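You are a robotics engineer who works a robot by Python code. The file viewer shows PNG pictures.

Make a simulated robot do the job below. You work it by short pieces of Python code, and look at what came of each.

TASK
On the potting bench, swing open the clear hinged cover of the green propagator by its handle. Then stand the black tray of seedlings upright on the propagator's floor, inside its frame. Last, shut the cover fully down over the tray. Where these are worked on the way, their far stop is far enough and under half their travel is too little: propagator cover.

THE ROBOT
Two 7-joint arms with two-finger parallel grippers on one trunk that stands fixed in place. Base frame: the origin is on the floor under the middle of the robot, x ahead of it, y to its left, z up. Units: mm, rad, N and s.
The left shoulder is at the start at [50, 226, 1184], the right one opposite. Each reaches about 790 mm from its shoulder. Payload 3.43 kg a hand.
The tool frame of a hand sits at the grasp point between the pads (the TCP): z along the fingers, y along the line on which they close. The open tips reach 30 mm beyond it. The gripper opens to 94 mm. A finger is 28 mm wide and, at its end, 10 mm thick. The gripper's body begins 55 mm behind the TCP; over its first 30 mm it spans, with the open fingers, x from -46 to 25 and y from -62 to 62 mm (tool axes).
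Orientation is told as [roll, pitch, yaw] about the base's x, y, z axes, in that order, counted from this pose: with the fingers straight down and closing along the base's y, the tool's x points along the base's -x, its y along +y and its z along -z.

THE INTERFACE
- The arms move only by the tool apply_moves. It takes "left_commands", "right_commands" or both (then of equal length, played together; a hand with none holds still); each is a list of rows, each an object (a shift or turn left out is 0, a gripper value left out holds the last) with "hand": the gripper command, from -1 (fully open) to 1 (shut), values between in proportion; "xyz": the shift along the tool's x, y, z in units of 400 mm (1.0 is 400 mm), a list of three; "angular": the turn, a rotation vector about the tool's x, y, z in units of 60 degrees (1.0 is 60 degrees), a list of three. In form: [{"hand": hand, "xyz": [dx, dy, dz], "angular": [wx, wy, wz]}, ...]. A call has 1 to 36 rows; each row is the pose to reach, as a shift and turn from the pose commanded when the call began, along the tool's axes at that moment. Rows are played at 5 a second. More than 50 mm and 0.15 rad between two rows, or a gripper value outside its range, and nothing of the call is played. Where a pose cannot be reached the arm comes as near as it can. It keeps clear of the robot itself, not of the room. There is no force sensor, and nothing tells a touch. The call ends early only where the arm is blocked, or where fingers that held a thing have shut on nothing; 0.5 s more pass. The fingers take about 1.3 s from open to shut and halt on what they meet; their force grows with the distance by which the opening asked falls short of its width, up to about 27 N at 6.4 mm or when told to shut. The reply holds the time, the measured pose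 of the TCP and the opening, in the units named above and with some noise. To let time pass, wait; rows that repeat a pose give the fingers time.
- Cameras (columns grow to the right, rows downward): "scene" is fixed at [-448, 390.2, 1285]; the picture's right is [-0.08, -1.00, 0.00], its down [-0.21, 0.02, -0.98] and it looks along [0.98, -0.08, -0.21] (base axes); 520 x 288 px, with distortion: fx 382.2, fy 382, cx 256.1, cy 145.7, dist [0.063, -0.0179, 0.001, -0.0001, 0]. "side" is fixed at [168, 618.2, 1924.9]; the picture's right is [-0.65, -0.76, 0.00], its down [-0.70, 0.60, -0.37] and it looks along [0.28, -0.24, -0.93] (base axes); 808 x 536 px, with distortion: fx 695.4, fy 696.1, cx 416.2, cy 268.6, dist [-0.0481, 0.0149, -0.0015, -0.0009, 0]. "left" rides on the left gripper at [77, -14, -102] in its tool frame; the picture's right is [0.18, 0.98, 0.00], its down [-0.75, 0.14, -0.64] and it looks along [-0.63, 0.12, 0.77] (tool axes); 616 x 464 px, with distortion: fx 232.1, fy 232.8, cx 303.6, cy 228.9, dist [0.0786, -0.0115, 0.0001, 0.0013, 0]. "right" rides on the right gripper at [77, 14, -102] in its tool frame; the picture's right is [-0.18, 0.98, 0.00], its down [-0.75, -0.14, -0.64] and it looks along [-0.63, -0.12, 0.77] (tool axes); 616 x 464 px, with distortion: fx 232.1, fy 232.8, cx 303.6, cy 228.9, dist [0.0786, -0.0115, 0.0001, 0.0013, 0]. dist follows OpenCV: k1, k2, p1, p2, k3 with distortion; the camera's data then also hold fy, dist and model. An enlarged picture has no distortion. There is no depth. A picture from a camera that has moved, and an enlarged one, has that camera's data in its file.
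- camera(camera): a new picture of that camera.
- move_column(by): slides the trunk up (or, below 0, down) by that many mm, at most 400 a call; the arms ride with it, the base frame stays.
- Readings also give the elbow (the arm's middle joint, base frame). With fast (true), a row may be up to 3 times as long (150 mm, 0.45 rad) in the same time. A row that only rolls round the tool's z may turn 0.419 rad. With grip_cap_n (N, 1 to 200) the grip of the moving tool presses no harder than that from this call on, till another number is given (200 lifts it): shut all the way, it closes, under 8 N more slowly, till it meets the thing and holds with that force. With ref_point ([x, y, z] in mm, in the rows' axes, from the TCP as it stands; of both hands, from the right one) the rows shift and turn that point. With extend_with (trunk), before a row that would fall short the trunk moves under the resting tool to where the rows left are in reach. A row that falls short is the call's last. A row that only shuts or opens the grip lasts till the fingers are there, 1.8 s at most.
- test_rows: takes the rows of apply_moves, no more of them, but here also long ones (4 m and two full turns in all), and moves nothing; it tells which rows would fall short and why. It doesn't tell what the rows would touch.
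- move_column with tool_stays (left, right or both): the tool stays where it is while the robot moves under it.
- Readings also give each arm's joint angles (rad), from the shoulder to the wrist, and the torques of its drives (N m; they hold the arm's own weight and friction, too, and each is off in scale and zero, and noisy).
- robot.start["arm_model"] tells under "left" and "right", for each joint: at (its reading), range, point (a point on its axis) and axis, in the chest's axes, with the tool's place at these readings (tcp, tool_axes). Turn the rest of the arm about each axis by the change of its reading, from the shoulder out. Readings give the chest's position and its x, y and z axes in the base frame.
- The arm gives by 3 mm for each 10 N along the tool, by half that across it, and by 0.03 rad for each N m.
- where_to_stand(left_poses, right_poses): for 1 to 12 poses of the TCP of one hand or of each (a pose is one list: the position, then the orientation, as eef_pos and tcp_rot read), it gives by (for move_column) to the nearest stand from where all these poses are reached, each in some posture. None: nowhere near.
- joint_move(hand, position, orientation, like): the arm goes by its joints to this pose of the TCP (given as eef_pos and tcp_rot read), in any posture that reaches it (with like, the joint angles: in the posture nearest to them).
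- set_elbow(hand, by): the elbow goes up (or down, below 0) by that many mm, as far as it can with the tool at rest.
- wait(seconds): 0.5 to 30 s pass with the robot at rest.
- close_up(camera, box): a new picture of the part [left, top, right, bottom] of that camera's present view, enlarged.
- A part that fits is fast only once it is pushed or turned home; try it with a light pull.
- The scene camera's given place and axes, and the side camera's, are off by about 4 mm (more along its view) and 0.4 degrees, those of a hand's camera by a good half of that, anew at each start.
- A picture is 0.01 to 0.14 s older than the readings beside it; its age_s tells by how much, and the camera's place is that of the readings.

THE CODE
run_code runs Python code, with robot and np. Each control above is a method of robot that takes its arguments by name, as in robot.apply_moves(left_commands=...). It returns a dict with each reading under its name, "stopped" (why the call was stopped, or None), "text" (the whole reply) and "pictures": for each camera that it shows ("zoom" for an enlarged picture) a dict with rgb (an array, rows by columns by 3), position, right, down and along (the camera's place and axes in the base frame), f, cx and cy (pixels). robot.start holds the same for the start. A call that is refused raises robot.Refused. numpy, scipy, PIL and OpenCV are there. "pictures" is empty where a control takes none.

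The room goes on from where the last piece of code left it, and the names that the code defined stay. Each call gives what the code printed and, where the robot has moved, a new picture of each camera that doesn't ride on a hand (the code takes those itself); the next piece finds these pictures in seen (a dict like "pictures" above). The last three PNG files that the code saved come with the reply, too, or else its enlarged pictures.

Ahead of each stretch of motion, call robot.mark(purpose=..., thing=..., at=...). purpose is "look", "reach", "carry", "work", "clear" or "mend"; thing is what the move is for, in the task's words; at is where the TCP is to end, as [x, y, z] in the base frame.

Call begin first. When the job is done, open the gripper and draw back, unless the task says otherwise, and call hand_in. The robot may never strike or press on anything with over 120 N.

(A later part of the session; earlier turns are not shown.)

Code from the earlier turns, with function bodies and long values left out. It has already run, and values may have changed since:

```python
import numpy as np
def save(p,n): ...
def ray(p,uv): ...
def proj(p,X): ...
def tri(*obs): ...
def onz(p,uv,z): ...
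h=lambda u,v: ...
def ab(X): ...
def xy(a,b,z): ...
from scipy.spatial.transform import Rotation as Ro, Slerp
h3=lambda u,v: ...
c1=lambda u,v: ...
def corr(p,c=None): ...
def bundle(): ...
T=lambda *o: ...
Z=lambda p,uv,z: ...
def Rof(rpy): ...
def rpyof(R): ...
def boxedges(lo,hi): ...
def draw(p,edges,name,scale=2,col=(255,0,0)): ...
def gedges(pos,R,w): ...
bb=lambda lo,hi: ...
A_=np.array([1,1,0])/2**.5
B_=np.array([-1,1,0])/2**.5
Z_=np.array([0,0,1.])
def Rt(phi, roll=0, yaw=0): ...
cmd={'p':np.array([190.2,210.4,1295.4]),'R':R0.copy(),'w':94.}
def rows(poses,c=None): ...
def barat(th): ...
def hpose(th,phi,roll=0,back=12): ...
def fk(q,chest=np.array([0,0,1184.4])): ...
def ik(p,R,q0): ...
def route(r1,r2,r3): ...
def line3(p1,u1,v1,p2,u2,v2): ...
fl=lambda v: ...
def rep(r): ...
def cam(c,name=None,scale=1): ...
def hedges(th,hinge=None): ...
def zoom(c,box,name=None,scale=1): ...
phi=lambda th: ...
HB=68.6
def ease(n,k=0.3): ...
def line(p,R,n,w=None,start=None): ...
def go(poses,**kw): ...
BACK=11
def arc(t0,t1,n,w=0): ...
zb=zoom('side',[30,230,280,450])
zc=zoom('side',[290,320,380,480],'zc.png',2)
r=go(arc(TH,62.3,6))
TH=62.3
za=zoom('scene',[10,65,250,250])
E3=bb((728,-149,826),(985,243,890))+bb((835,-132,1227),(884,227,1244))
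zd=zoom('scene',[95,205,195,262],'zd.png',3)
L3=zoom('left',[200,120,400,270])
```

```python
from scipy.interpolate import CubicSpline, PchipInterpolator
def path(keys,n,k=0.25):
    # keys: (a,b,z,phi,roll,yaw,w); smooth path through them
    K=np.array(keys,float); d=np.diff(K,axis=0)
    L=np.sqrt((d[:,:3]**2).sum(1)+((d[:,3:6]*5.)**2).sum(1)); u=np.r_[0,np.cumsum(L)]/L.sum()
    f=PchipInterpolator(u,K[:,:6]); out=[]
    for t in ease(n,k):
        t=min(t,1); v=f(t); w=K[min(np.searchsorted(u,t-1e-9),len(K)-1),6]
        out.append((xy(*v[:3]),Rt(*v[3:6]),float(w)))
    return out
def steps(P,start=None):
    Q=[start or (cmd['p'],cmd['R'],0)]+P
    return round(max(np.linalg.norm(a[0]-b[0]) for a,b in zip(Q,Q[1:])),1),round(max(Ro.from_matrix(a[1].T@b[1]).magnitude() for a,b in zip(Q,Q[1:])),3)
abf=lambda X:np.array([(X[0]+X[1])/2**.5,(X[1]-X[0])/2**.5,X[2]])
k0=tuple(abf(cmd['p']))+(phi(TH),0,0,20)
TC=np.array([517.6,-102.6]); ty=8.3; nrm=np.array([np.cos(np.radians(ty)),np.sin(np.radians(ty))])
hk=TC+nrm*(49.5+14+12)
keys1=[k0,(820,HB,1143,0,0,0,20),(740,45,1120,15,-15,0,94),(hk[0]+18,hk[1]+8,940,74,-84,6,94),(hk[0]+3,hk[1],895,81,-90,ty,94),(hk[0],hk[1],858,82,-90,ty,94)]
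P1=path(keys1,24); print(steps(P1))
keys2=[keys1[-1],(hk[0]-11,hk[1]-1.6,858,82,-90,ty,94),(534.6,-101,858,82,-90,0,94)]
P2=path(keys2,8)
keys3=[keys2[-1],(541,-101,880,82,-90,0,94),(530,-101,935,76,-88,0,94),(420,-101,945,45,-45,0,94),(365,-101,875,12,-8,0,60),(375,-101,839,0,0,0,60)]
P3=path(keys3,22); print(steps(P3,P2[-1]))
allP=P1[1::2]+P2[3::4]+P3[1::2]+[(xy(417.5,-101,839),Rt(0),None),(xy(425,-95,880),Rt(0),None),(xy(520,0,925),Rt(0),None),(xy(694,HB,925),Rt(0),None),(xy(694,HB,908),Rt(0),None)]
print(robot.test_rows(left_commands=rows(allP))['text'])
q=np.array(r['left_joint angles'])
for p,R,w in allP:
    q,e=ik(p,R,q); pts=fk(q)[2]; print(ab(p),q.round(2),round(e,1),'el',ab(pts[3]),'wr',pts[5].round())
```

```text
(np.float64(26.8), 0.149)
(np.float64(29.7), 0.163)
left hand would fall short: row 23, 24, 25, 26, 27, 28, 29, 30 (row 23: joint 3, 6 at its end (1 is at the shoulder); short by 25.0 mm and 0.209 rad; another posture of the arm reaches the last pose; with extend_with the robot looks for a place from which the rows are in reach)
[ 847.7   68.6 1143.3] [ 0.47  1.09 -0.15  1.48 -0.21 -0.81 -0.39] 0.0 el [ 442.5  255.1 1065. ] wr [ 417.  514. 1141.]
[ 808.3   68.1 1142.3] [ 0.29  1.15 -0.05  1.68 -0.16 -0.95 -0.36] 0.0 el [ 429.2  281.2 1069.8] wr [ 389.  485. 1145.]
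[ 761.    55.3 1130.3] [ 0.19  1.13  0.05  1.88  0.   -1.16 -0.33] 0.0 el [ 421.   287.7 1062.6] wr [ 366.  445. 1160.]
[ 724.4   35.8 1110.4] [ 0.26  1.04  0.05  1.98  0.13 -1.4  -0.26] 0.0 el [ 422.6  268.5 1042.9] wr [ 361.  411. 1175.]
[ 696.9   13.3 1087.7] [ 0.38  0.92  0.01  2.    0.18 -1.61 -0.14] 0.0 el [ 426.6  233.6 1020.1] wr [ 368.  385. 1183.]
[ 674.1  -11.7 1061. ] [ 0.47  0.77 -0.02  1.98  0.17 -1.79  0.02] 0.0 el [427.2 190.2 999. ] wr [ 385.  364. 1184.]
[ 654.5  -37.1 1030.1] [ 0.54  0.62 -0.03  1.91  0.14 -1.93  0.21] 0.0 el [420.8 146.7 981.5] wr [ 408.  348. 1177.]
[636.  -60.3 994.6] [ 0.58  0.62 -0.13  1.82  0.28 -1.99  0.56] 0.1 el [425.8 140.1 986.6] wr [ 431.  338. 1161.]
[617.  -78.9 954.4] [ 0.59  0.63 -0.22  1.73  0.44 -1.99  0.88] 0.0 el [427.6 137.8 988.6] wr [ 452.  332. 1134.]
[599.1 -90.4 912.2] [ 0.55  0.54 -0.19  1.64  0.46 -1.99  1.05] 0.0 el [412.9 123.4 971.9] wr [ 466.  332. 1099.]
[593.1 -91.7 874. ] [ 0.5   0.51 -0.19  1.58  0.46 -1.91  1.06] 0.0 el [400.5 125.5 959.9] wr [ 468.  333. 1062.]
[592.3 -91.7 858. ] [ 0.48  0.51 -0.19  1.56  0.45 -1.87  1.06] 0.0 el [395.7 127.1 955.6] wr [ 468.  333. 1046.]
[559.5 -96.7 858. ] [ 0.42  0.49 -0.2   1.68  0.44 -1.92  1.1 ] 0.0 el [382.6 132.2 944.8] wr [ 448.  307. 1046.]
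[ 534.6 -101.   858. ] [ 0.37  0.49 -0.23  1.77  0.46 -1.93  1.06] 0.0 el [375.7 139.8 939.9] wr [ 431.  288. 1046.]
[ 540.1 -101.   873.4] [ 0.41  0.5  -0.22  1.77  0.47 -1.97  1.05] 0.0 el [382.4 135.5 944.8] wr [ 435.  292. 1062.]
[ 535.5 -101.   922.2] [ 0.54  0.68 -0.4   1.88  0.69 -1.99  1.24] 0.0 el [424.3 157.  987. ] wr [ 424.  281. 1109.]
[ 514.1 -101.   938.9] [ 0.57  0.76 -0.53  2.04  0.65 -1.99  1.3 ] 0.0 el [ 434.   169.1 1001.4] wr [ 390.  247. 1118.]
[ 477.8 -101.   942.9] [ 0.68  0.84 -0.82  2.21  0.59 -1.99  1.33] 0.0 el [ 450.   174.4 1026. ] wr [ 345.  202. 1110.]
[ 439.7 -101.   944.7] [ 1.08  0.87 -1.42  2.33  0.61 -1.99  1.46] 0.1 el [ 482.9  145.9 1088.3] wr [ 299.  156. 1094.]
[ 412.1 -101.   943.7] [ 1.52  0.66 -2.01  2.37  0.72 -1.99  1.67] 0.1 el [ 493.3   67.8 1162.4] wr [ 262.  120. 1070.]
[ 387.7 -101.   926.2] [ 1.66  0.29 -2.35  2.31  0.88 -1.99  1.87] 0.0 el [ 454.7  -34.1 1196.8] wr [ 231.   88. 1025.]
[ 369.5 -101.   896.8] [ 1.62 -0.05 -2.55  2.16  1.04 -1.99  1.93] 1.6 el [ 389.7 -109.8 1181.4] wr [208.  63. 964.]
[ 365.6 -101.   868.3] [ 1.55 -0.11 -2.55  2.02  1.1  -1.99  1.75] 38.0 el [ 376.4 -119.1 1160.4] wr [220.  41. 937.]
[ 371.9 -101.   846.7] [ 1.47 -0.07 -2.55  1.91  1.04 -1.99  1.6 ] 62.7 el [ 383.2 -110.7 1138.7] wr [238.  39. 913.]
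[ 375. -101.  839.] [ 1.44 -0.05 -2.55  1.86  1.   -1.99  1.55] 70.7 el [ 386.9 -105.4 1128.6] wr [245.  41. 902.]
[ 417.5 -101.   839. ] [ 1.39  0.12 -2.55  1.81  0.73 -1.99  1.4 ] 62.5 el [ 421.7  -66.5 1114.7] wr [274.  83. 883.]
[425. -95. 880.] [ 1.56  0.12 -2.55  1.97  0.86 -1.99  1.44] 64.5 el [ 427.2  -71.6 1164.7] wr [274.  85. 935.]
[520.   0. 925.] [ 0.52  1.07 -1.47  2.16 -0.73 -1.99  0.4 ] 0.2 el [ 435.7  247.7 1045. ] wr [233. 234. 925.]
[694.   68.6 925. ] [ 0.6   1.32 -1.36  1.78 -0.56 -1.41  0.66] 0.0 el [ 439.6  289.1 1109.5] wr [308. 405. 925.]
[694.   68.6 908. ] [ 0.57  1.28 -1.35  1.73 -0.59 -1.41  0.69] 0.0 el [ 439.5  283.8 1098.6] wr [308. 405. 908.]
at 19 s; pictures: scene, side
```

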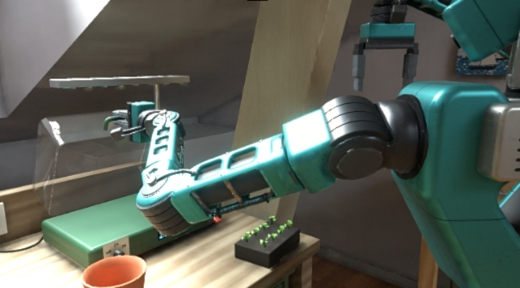

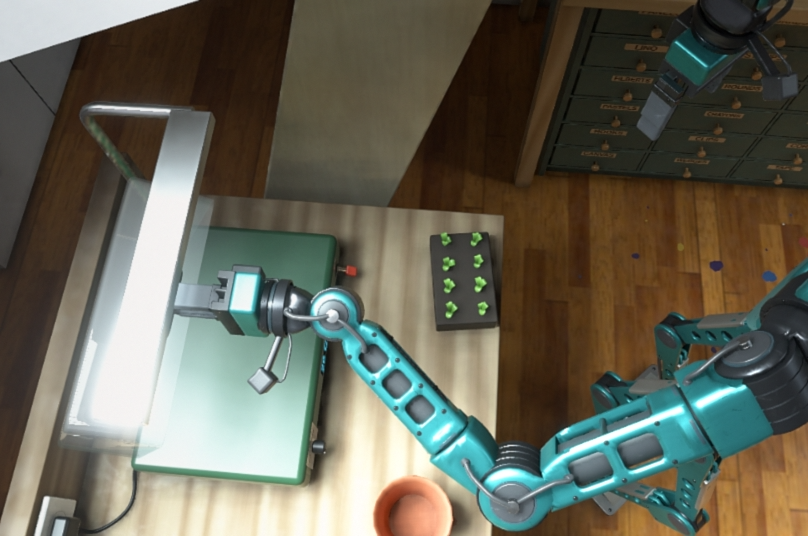

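```python
def plan(ph,ro,verbose=False):
    sg=np.sign(ro); off=14/np.sin(np.radians(ph)); hk=TC+nrm*(49.5+off+12); ae=520.5+off
    keys1=[k0,(820,HB,1143,0,0,0,20),(740,45,1110,12,15*sg,0,94),(hk[0]+18,hk[1]+8,940,ph-10,84*sg,6,94),(hk[0]+3,hk[1],895,ph-2,ro,ty,94),(hk[0],hk[1],858,ph,ro,ty,94)]
    keys2=[keys1[-1],(hk[0]-11,hk[1]-1.6,858,ph,ro,ty,94),(ae,-101,858,ph,ro,0,94)]
    keys3=[keys2[-1],(ae+14,-101,880,ph-8,ro,0,94),(ae,-101,922,30,ro,0,94),(440,-101,925,12,75*sg,0,94),(370,-101,885,3,30*sg,0,60),(375,-101,839,0,0,0,60)]
    P1=path(keys1,24);P2=path(keys2,8);P3=path(keys3,24)
    allP=P1[1::2]+P2[3::4]+P3[1::2]+[(xy(417.5,-101,839),Rt(0),None),(xy(425,-95,880),Rt(0),None),(xy(520,0,925),Rt(0),None),(xy(694,HB,925),Rt(0),None),(xy(694,HB,908),Rt(0),None)]
    t=robot.test_rows(left_commands=rows(allP)); print(ph,ro,t['text'])
    if verbose:
        print({k:v for k,v in t.items() if k not in('text','pictures')})
        q=np.array(r['left_joint angles'])
        for p,R,w in allP:
            q,e=ik(p,R,q); pts=fk(q)[2]; print(ab(p),q.round(2),round(e,1),'el',ab(pts[3]),'wr',pts[5].round())
for ph in(80,70,60):
    for ro in(90,-90): plan(ph,ro,ph==70 and ro==90)
```

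```text
80 90 every row is in reach
80 -90 every row is in reach
70 90 every row is in reach
{'stopped': None, 'every row is in reach': ''}
[ 848.4   68.6 1143.3] [ 0.47  1.09 -0.15  1.48 -0.21 -0.81 -0.39] 0.0 el [ 442.8  254.5 1065. ] wr [ 417.  514. 1141.]
[ 809.9   68.2 1142.3] [ 0.29  1.15 -0.06  1.67 -0.17 -0.94 -0.36] 0.0 el [ 429.7  280.8 1070.4] wr [ 390.  487. 1144.]
[ 762.4   55.8 1124.9] [ 0.16  1.25 -0.04  1.87 -0.03 -1.13 -0.44] 0.0 el [ 423.3  302.5 1091.1] wr [ 366.  445. 1148.]
[ 725.1   36.2 1098.9] [ 0.21  1.28 -0.14  1.99  0.11 -1.3  -0.63] 0.0 el [ 427.1  302.9 1101.8] wr [ 358.  409. 1150.]
[ 696.9   13.2 1074.3] [ 0.35  1.23 -0.28  2.03  0.21 -1.45 -0.87] 0.0 el [ 434.8  286.3 1090.4] wr [ 362.  378. 1151.]
[ 673.5  -12.8 1048.2] [ 0.49  1.14 -0.41  2.03  0.28 -1.59 -1.11] 0.0 el [ 444.2  260.5 1075.1] wr [ 374.  351. 1149.]
[ 653.2  -38.9 1019.6] [ 0.6   1.05 -0.52  1.99  0.36 -1.69 -1.31] 0.0 el [ 452.   232.8 1062.8] wr [ 392.  328. 1142.]
[634.5 -62.3 987.1] [ 0.67  0.97 -0.61  1.93  0.45 -1.75 -1.48] 0.0 el [ 456.3  208.2 1053. ] wr [ 411.  310. 1130.]
[615.8 -80.4 949.6] [ 0.69  0.91 -0.66  1.85  0.55 -1.77 -1.61] 0.0 el [ 456.3  190.5 1043.1] wr [ 428.  300. 1110.]
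[599.1 -90.7 909.1] [ 0.68  0.86 -0.69  1.76  0.64 -1.74 -1.69] 0.0 el [ 452.4  180.1 1031.9] wr [ 442.  298. 1083.]
[593.9 -91.6 873. ] [ 0.63  0.84 -0.7   1.7   0.65 -1.67 -1.69] 0.0 el [ 446.3  180.5 1022.1] wr [ 445.  302. 1051.]
[593.2 -91.6 858. ] [ 0.62  0.83 -0.72  1.68  0.65 -1.63 -1.69] 0.0 el [ 443.9  180.6 1018.6] wr [ 445.  303. 1037.]
[560.4 -96.6 858. ] [ 0.59  0.83 -0.74  1.79  0.64 -1.67 -1.62] 0.0 el [ 440.2  184.2 1014.3] wr [ 424.  277. 1037.]
[ 535.4 -101.   858. ] [ 0.57  0.85 -0.77  1.88  0.64 -1.66 -1.66] 0.0 el [ 438.7  191.1 1014.8] wr [ 404.  261. 1037.]
[ 541.  -101.   865.2] [ 0.58  0.86 -0.79  1.89  0.61 -1.66 -1.65] 0.0 el [ 441.   191.5 1018.2] wr [ 403.  260. 1041.]
[ 549.3 -101.   883.1] [ 0.6   0.88 -0.82  1.94  0.5  -1.69 -1.61] 0.0 el [ 444.   192.4 1023.1] wr [ 393.  251. 1048.]
[ 545.8 -101.   906.5] [ 0.61  0.88 -0.92  2.05  0.23 -1.76 -1.53] 0.0 el [ 443.7  191.4 1022.3] wr [ 364.  221. 1043.]
[ 535.6 -101.   922. ] [ 0.61  0.85 -1.06  2.1  -0.11 -1.85 -1.47] 0.0 el [ 440.   185.5 1014.6] wr [ 334.  191. 1017.]
[ 485.7 -101.   924.4] [ 0.48  0.73 -1.13  2.14 -0.52 -1.99 -1.41] 0.0 el [411.2 173.8 976. ] wr [287. 144. 984.]
[ 432.6 -101.   924.6] [ 0.25  0.55 -1.07  2.14 -0.95 -1.99 -1.38] 0.0 el [349.9 172.7 926.9] wr [245. 103. 961.]
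[ 399.  -101.   914.9] [ 0.16  0.47 -1.11  2.09 -1.15 -1.99 -1.13] 0.0 el [319.2 171.4 910.5] wr [220.  77. 938.]
[ 375.2 -101.   897.3] [ 0.11  0.42 -1.14  2.01 -1.26 -1.98 -0.79] 0.0 el [297.1 171.6 901.6] wr [203.  60. 912.]
[ 370. -101.  878.] [ 0.07  0.39 -1.14  1.93 -1.31 -1.95 -0.43] 0.0 el [285.1 174.1 897.9] wr [199.  56. 886.]
[ 371.3 -101.   857.7] [ 0.05  0.37 -1.12  1.84 -1.33 -1.92 -0.13] 0.0 el [277.2 175.4 895.8] wr [200.  57. 861.]
[ 373.8 -101.   843.8] [ 0.03  0.36 -1.11  1.78 -1.34 -1.89  0.06] 0.0 el [272.5 175.5 894.5] wr [201.  59. 844.]
[ 375. -101.  839.] [ 0.03  0.36 -1.1   1.76 -1.35 -1.88  0.13] 0.0 el [270.3 175.6 894. ] wr [202.  59. 839.]
[ 417.5 -101.   839. ] [ 0.06  0.42 -1.03  1.75 -1.27 -1.81  0.15] 0.0 el [290.1 180.2 900.7] wr [232.  89. 839.]
[425. -95. 880.] [ 0.06  0.47 -1.    1.91 -1.26 -1.82  0.03] 0.0 el [301.8 190.7 907.2] wr [233.  99. 880.]
[520.   0. 925.] [-0.06  0.91 -0.77  2.16 -0.99 -1.71  0.16] 0.0 el [360.8 286.3 987.2] wr [233. 233. 925.]
[694.   68.6 925. ] [-0.02  1.18 -0.57  1.78 -0.7  -1.27  0.46] 0.0 el [ 401.5  309.8 1059.7] wr [308. 405. 925.]
[694.   68.6 908. ] [-0.01  1.14 -0.59  1.73 -0.74 -1.25  0.48] 0.0 el [ 397.6  305.4 1047.4] wr [308. 405. 908.]
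70 -90 every row is in reach
60 90 every row is in reach
60 -90 every row is in reach
at 19 s; pictures: scene, side
```

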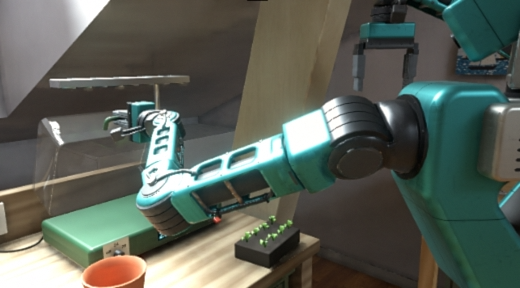

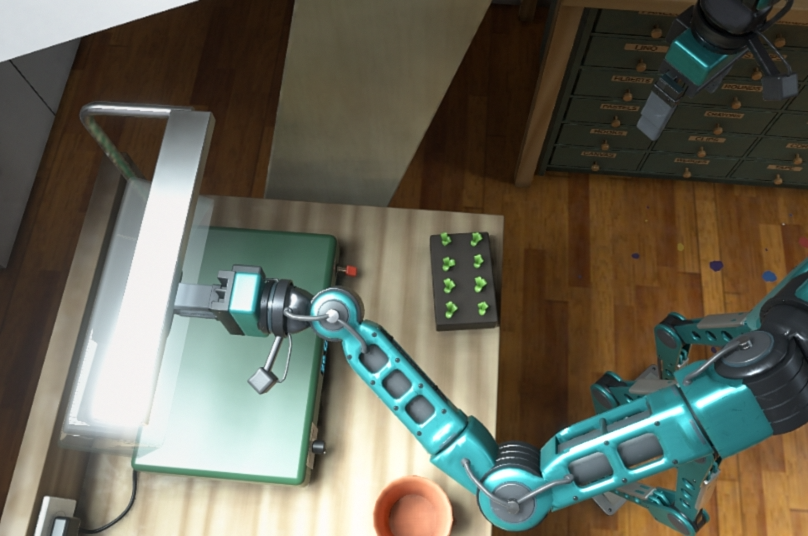

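```python
robot.mark(purpose='clear',thing='handle of the propagator cover',at=fl(cmd['p']))
r=go([(cmd['p'],cmd['R'],20)])
import time
La=zoom('left',[200,120,400,270],'z.png',1); time.sleep(0.6); Lb=zoom('left',[200,120,400,270],'zb.png',1)
```

```text
t 19.2 stopped None tcp [ 862.3   68.9 1143.8] err [-1.7  0.3  0.4] rot err [0.006 0.002 0.001] w 20.0
  q [0.548, 1.061, -0.188, 1.393, -0.216, -0.763, -0.422] tau [8.53, 10.56, 6.4, 3.91, -0.53, 0.46, 0.02] elbow [ 449.2  245.4 1065.2] chest 1183.8
["left joints allow a turn about the tool's z of: [3.142, -6.283]"]
at 19 s; pictures: scene, side, z.png, zb.png
```

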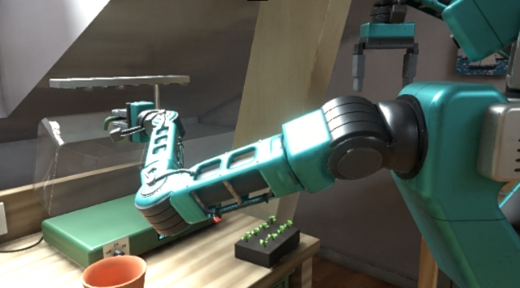

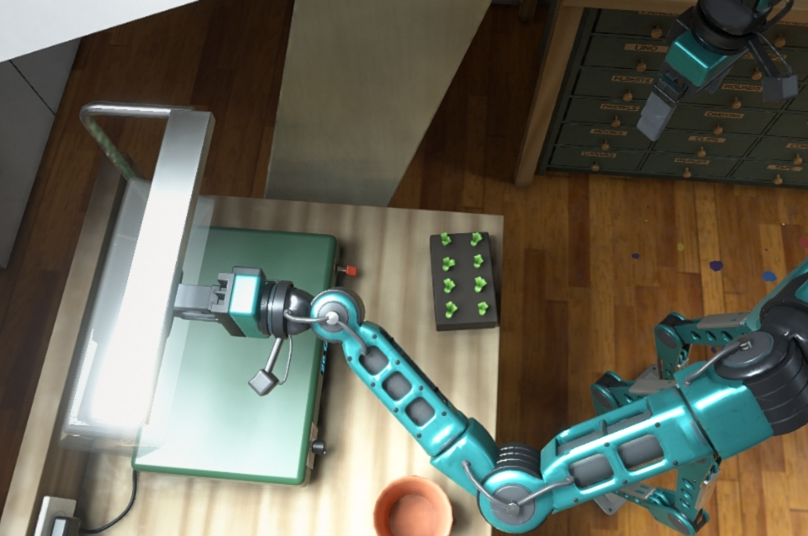

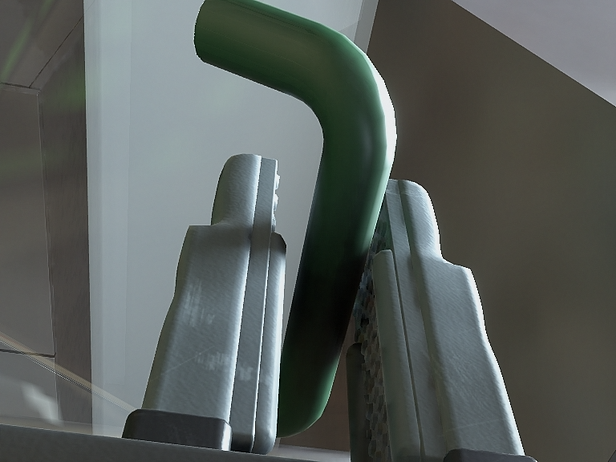

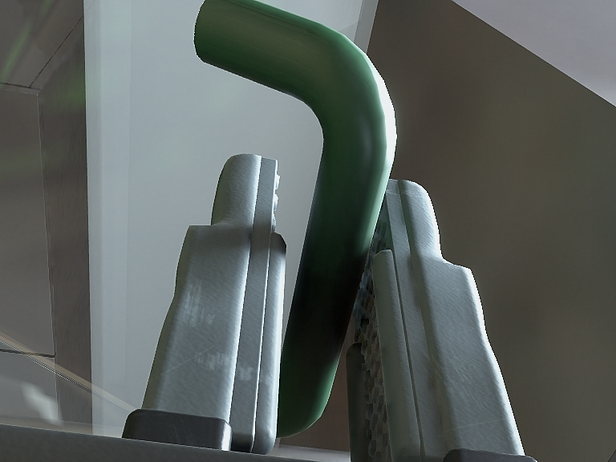

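```python
ph,ro=75,90; off=14/np.sin(np.radians(ph)); hk=TC+nrm*(49.5+off+11); ae=520.5+off
keys1=[k0,(820,HB,1143,0,0,0,20),(740,45,1110,12,15,0,94),(hk[0]+18,hk[1]+8,940,ph-10,84,6,94),(hk[0]+3,hk[1],895,ph-2,ro,ty,94),(hk[0],hk[1],860,ph,ro,ty,94)]
P1=path(keys1,24); print(steps(P1))
robot.mark(purpose='reach',thing='black tray of seedlings',at=fl(P1[-1][0]))
r=go(P1)
def tedges(c,yaw,z0):
    Rz=Ro.from_euler('z',yaw,degrees=True).as_matrix()
    return [tuple(xy(*(Rz@P+np.array([c[0],c[1],z0]))) for P in e) for e in boxedges((-49.5,-79.5,0),(49.5,79.5,38))]
zb=zoom('side',[350,180,560,350]); draw(zb,tedges(TC,ty,820.5),'o2.png',1)
L4=cam('left'); draw(L4,tedges(TC,ty,820.5),'o3.png',2)
```

```text
(np.float64(28.7), 0.137)
t 24.3 stopped None tcp [592.8 -91.6 859.7] err [ 1.   0.1 -0.3] rot err [ 0.001  0.005 -0.   ] w 93.5
  q [0.627, 0.827, -0.684, 1.644, 0.73, -1.649, -1.733] tau [9.77, 4.61, 5.49, 3.23, -0.36, 0.1, 0.04] elbow [ 443.2  179.5 1018.4] chest 1184.3
["left joints allow a turn about the tool's z of: [1.396, -5.934]"]
at 24 s; pictures: scene, side, o2.png, o3.png
```

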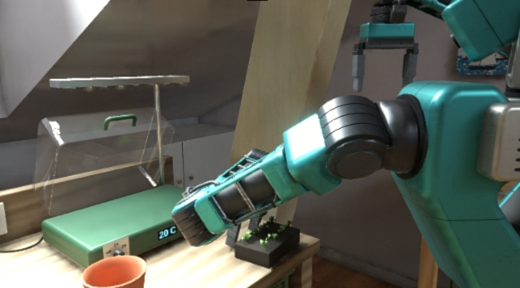

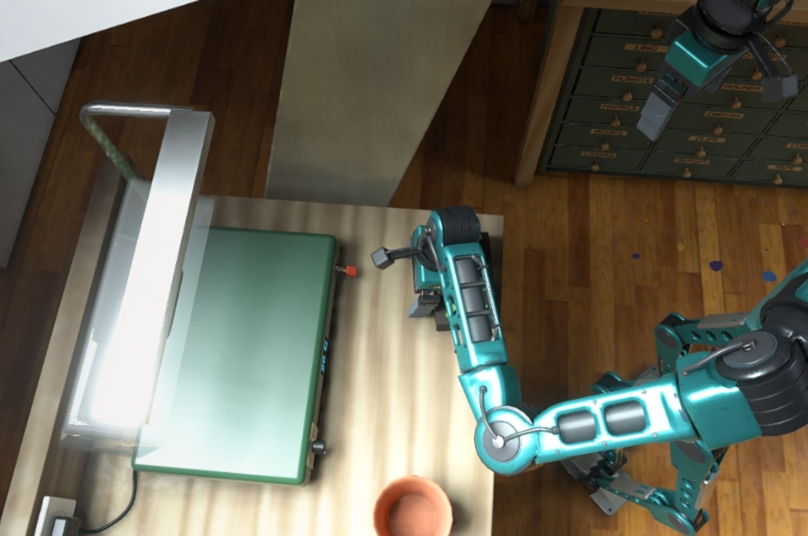

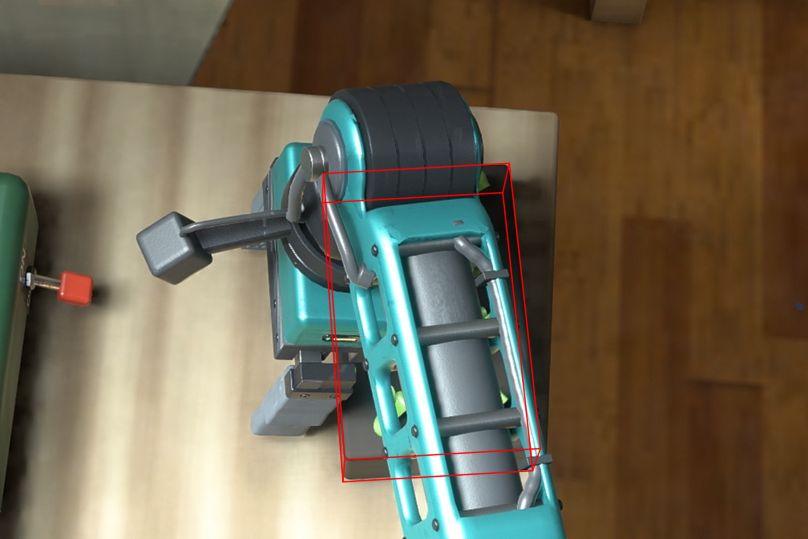

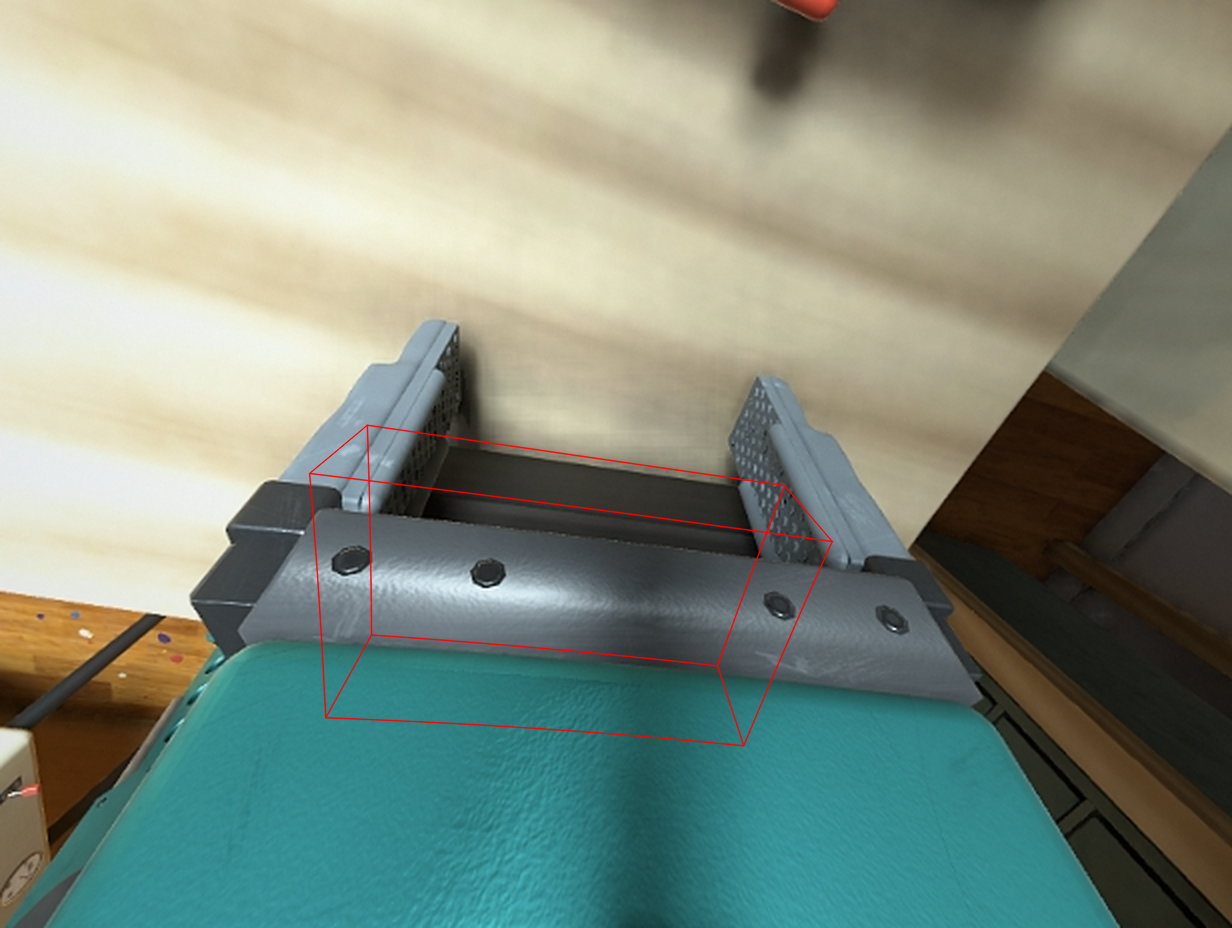

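```python
keys2=[keys1[-1],(hk[0]-11,hk[1]-1.6,860,ph,ro,ty,94),(ae,-101,860,ph,ro,0,94)]
P2=path(keys2,10); print(steps(P2))
robot.mark(purpose='work',thing='black tray of seedlings',at=fl(P2[-1][0]))
r=go(P2)
zb=zoom('side',[400,205,560,345]); draw(zb,tedges((471,-101),0,820.5),'o2.png',1)
za=zoom('scene',[225,208,330,280]); draw(za,tedges((471,-101),0,820.5),'o1.png',2)
zr=zoom('right',[330,25,510,170]); draw(zr,tedges((471,-101),0,820.5),'o3.png',2)
```

```text
(np.float64(8.4), 0.034)
t 26.7 stopped None tcp [ 533.8 -101.3  860.3] err [-1.2 -0.3  0.3] rot err [ 0.001  0.002 -0.001] w 93.5
  q [0.569, 0.841, -0.724, 1.847, 0.724, -1.682, -1.702] tau [8.25, 5.14, 5.32, 3.64, -0.15, 0.0, -0.1] elbow [ 438.   187.7 1013.6] chest 1184.3
["left joints allow a turn about the tool's z of: [1.396, -4.538]"]
at 27 s; pictures: scene, side, o2.png, o1.png, o3.png
```

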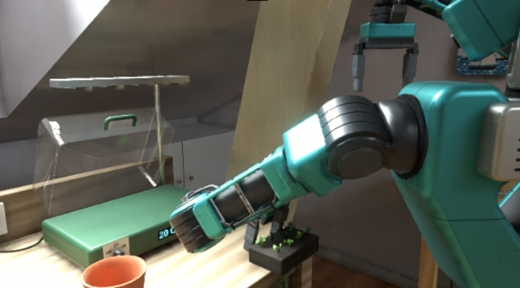

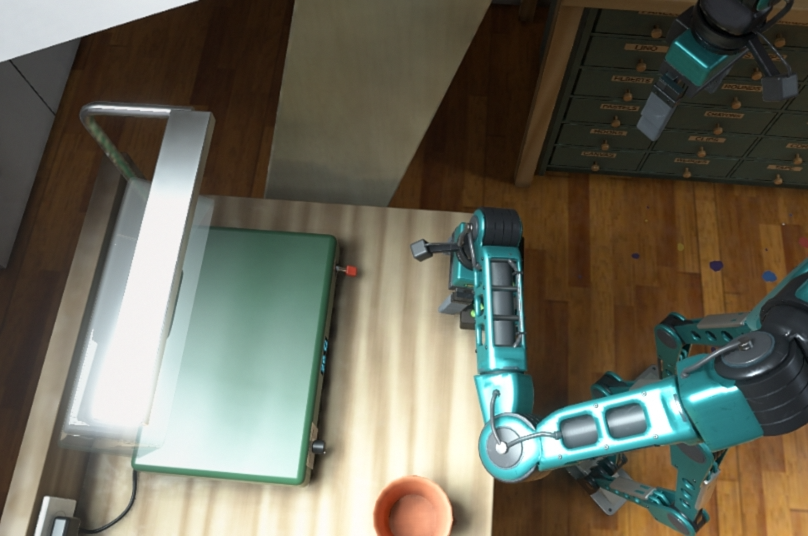

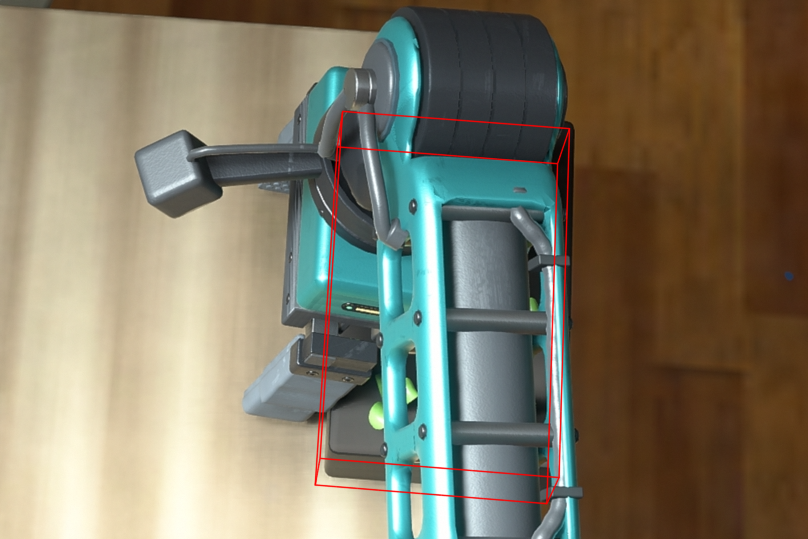

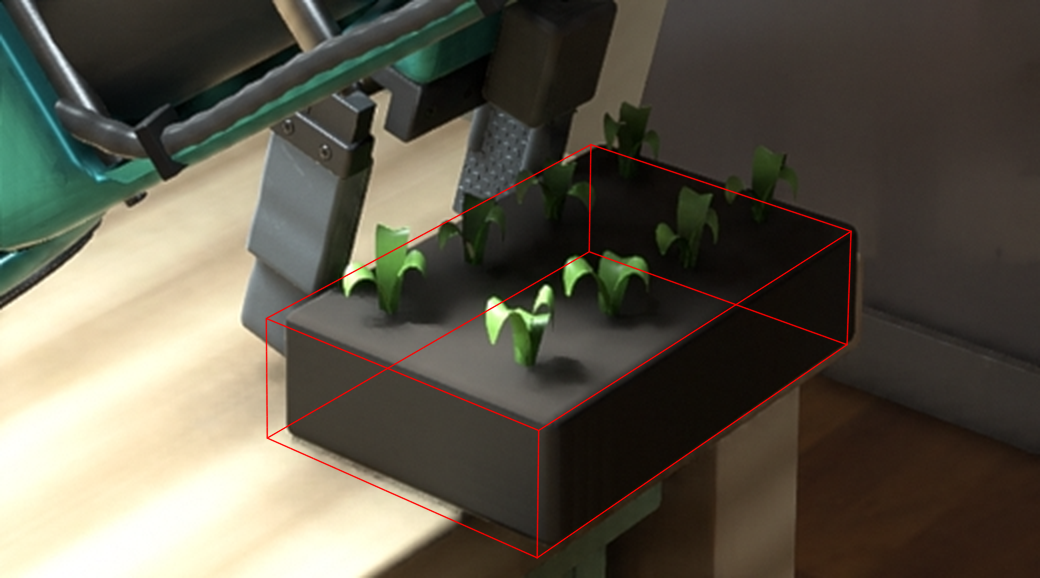

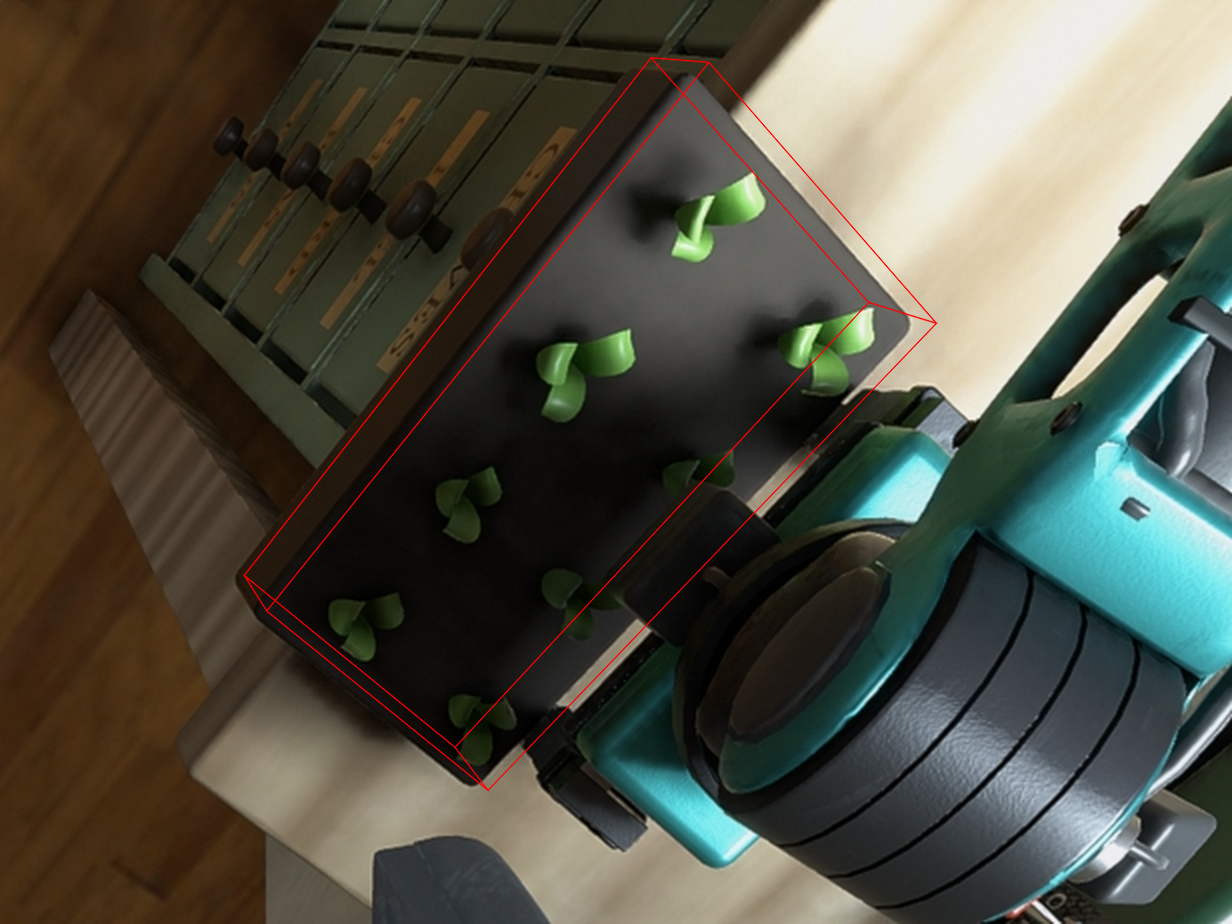

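```python
cs=[T((za,h(287,311)),(zr,h(912,324))),T((za,h(553,421)),(zr,h(690,73))),T((za,h(857,228)),(zr,h(256,617))),T((za,h(600,143)),(zr,h(474,786)))]
print(cs,np.mean([c[0] for c in cs],0))
print('edge',Z(zr,h(735,113),820.5),Z(zr,h(822,10),820.5),Z(za,h(462,513),820.5),Z(za,h(372,575),820.5))
TB=float(np.mean([c[0][1] for c in cs]))
keys3=[keys2[-1],(ae+16,-101,880,ph-8,ro,0,94),(ae+2,-102,926,32,ro,0,94),(440,TB,932,12,78,0,94),(365,TB,890,3,32,0,62),(368,TB,840,0,0,0,62)]
P3=path(keys3,26); print(steps(P3))
# clearance of a hand point cloud to tray(with leaves) and bench
def cloud(w):
    bx=[((-14,w/2,-45),(14,w/2+14,3)),((-14,-w/2-14,-45),(14,-w/2,3)),((-14,w/2,3),(14,w/2+10,30)),((-14,-w/2-10,3),(14,-w/2,30)),((-16,-w/2-15,-68),(16,w/2+15,-45)),((-25,-48,-110),(25,48,-55)),((-46,-22,-112),(-25,22,-78)),((-40,-40,-150),(40,40,-110)),((60,-32,-122),(98,4,-86)),((-45,-45,-232),(45,45,-150))]
    return np.concatenate([np.stack(np.meshgrid(*[np.linspace(l,u,6) for l,u in zip(lo,hi)]),-1).reshape(-1,3) for lo,hi in bx])
Mab=np.stack([A_,B_,Z_])
def clear(P,boxes):
    out=[]
    for p,R,w in P:
        C=(cloud(w)@R.T+p)@Mab.T
        out.append([round(float(np.linalg.norm(np.maximum(0,np.maximum(np.array(lo)-C,C-np.array(hi))),axis=1).min())) for lo,hi in boxes])
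    return np.array(out).T
print(clear([(p,R,94) for p,R,w in P3],[((420,TB-80,820),(519,TB+80,859)),((430,TB-75,859),(509,TB+75,884)),((450,-240,700),(1100,600,821))]))
print(robot.test_rows(left_commands=rows(P3+[(xy(417,TB,840),Rt(0),None),(xy(425,-95,880),Rt(0),None),(xy(520,0,925),Rt(0),None),(xy(694,HB,925),Rt(0),None),(xy(694,HB,908),Rt(0),None)]))['text'])
```

```text
[(array([514.9, -25.5, 860.6]), [0.7, 0.7]), (array([419.3, -25.7, 860. ]), [0.3, 0.3]), (array([ 420.6, -183.6,  858.5]), [0.3, 0.3]), (array([ 516.5, -181.7,  859.2]), [0.9, 0.9])] [ 467.825 -104.125  859.575]
edge [450.6 -16.1 820.5] [450.9  10.6 820.5] [451.1 -26.1 820.5] [450.   14.3 820.5]
(np.float64(32.2), 0.151)
[[ 5  9 17 24 29 35 43 49 52 47 44 43 40 32 21 13 21 26 27 26 25 26 28 32
  34 35]
 [ 7 11 18 24 26 29 33 36 36 28 19 18 15  7  6 19 29 36 37 42 41 37 35 33
  32 32]
 [ 8 12 19 27 36 48 61 71 78 81 82 81 78 71 65 61 61 60 58 57 55 54 54 53
  52 52]]
every row is in reach
at 27 s; pictures: scene, side
```

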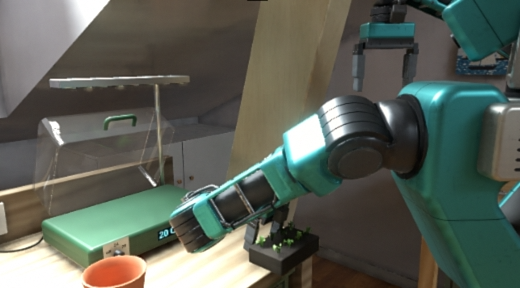

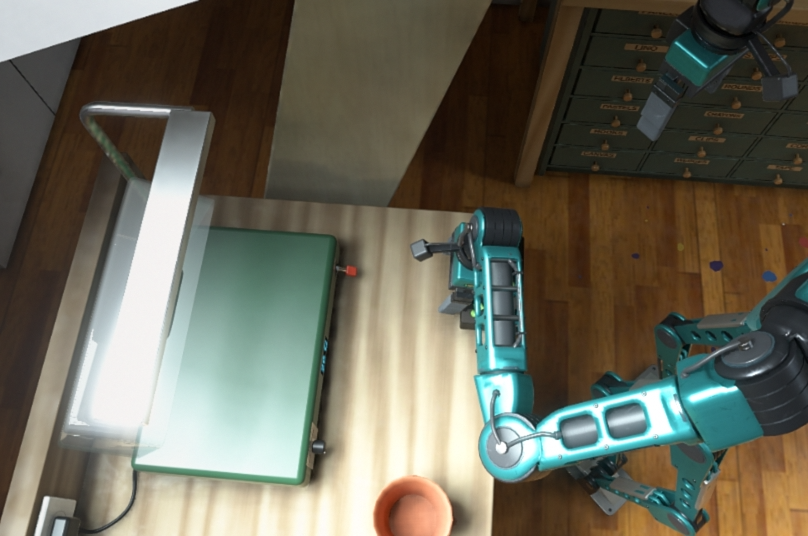

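```python
keys3=[keys2[-1],(ae+16,-101,880,ph-8,ro,0,94),(ae+2,-102,927,32,ro,0,56),(437,TB,933,12,83,0,56),(366,TB,890,3,34,0,56),(372,TB,840,0,0,0,56)]
P3=path(keys3,26,0.2); print(steps(P3))
print(clear(P3,[((419,TB-80,820),(518,TB+80,859)),((429,TB-75,859),(508,TB+75,884))]).min(1))
t=robot.test_rows(left_commands=rows(P3))['text']; print(t)
if t.startswith('every'):
    robot.mark(purpose='reach',thing='black tray of seedlings',at=fl(xy(416,TB,840)))
    r=go(P3)
    L5=zoom('left',[150,60,450,285]); draw(L5,tedges((468,TB),0.5,820.5),'o3.png',2)
    zb=zoom('side',[440,190,660,350]); draw(zb,tedges((468,TB),0.5,820.5),'o2.png',1)
```

```text
(np.float64(34.7), 0.154)
[6 8]
every row is in reach
Traceback (most recent call last):
  File "code32", line 8, in <module>
    r=go(P3)
  File "code20", line 9, in go
    r=robot.apply_moves(left_commands=rows(poses),**kw)
Refused: row 17 steps farther than a row can; nothing moved
at 27 s; pictures: scene, side
```

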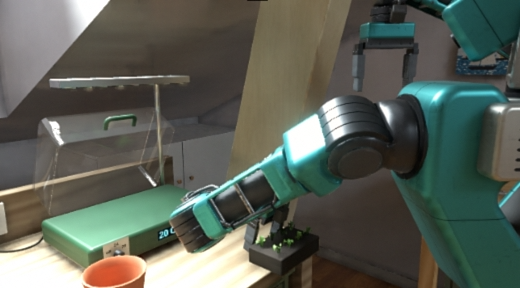

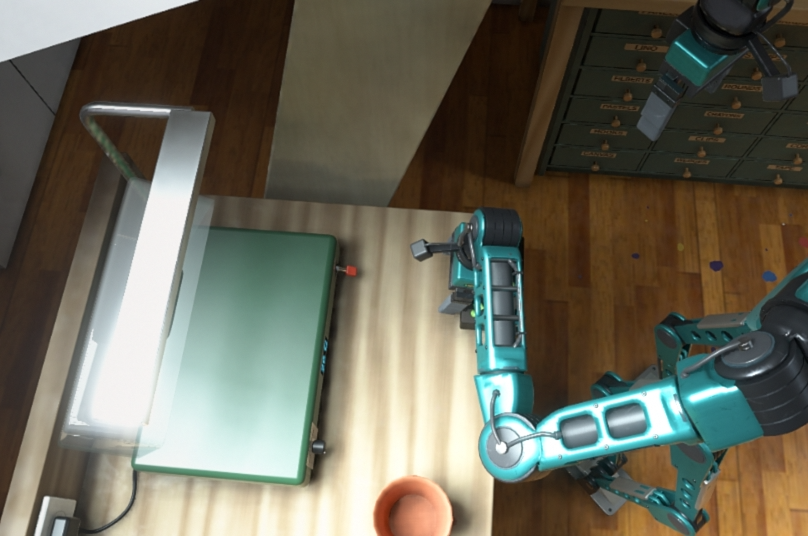

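```python
P3=path(keys3,29,0.2); print(steps(P3))
robot.mark(purpose='reach',thing='black tray of seedlings',at=fl(xy(416,TB,840)))
r=go(P3)
L5=zoom('left',[150,60,450,285]); draw(L5,tedges((468,TB),0.5,820.5),'o3.png',2)
zb=zoom('side',[440,190,660,350]); draw(zb,tedges((468,TB),0.5,820.5),'o2.png',1)
```

```text
(np.float64(31.0), 0.139)
t 32.8 stopped None tcp [ 372.1 -102.8  839.7] err [ 0.1  1.3 -0.3] rot err [ 0.002 -0.002  0.002] w 56.2
  q [-0.019, 0.323, -1.037, 1.756, -1.395, -1.827, 0.106] tau [3.42, -0.32, 1.63, 5.62, -0.88, -0.1, -0.06] elbow [256.6 179.8 890.4] chest 1184.2
["left joints allow a turn about the tool's z of: [3.142, 0.0]"]
at 33 s; pictures: scene, side, o3.png, o2.png
```

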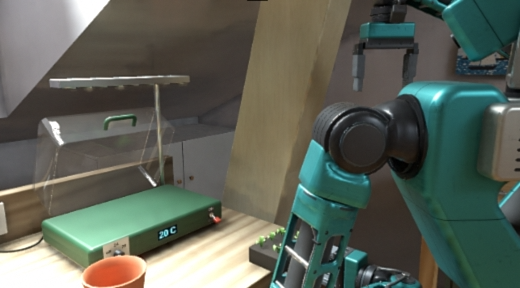

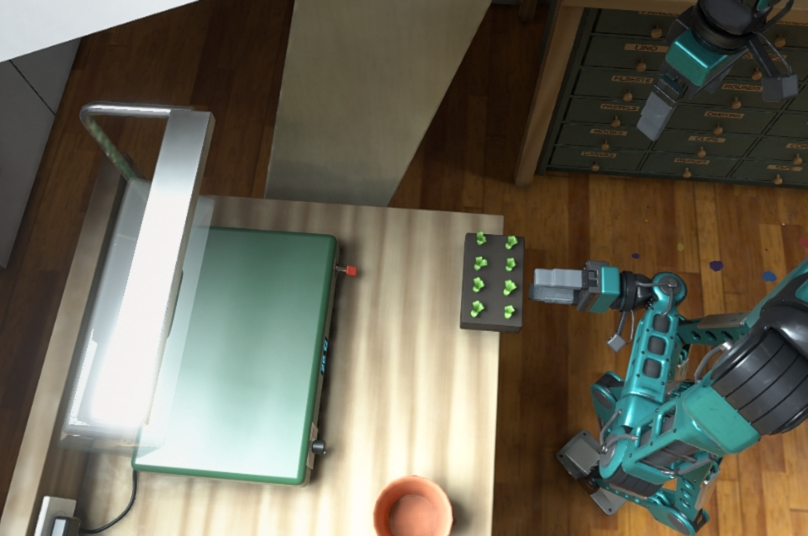

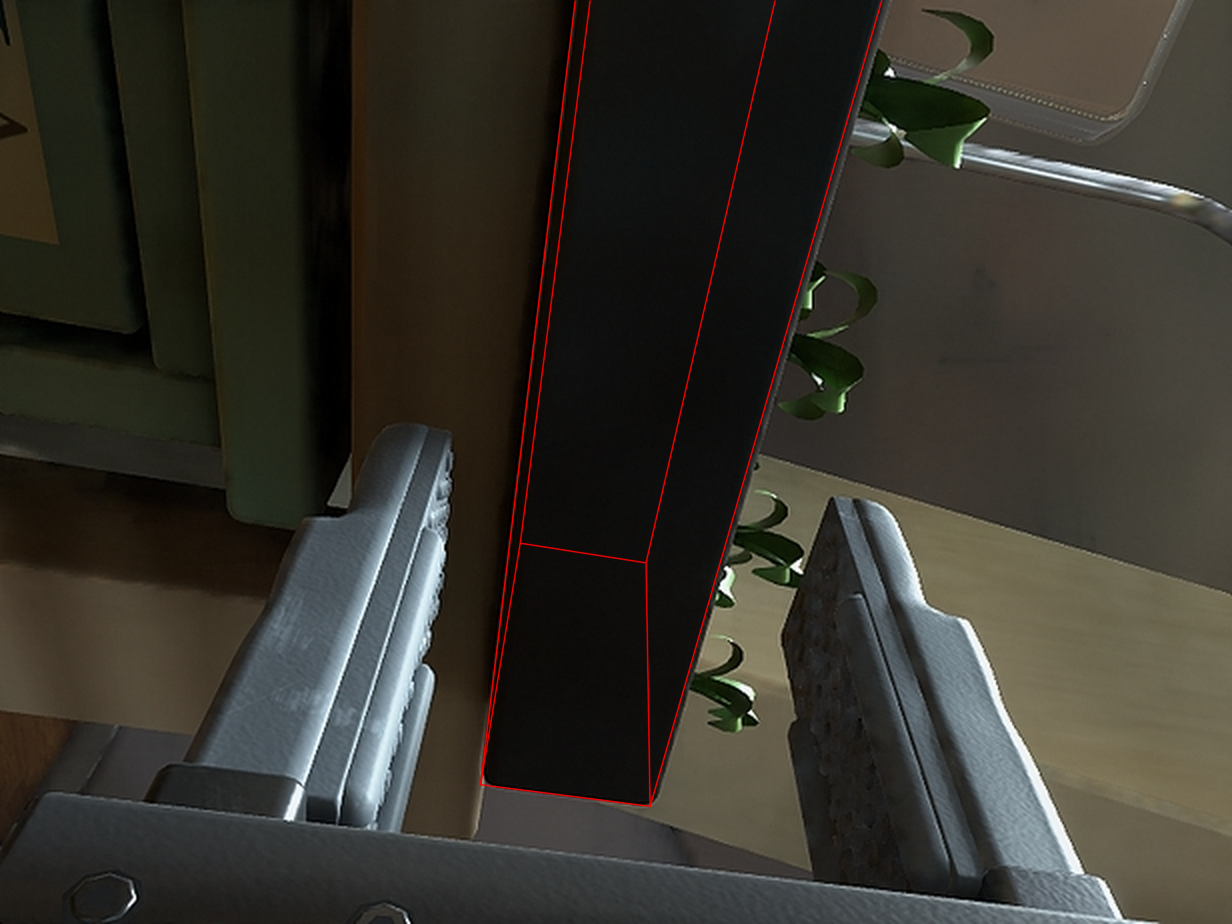

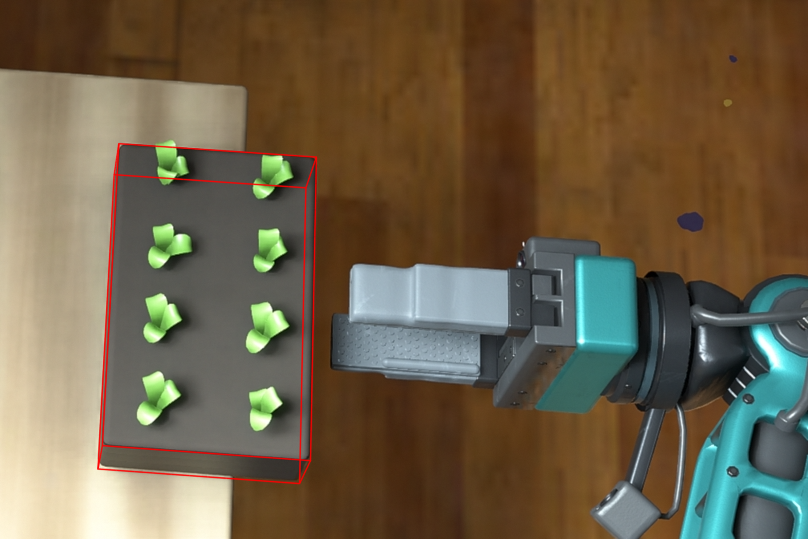

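```python
pP=xy(415.5,TB-0.3,840)
robot.mark(purpose='reach',thing='black tray of seedlings',at=fl(pP))
r=go(line(pP,Rt(0),5,50)+[(pP,Rt(0),0)],grip_cap_n=200)
L5=zoom('left',[150,60,450,285]); draw(L5,tedges((468,TB),0.5,820.5),'o3.png',2)
zb=zoom('side',[440,190,660,350]); draw(zb,tedges((468,TB),0.5,820.5),'o2.png',1)
zc=zoom('side',[120,210,380,500]); draw(zc,bb((727,-149,826),(985,243,890)),'o1.png',2)
```

```text
t 34.7 stopped None tcp [ 414.5 -102.8  841. ] err [-1.   1.6  1. ] rot err [-0.    -0.002  0.001] w 39.5
  q [-0.063, 0.326, -0.864, 1.756, -1.4, -1.663, 0.103] tau [3.93, -0.07, 1.7, 5.42, -1.09, -0.16, 0.0] elbow [248.8 186.7 891.1] chest 1184.0
["left joints allow a turn about the tool's z of: [3.142, -2.793]"]
at 35 s; pictures: scene, side, o3.png, o2.png, o1.png
```

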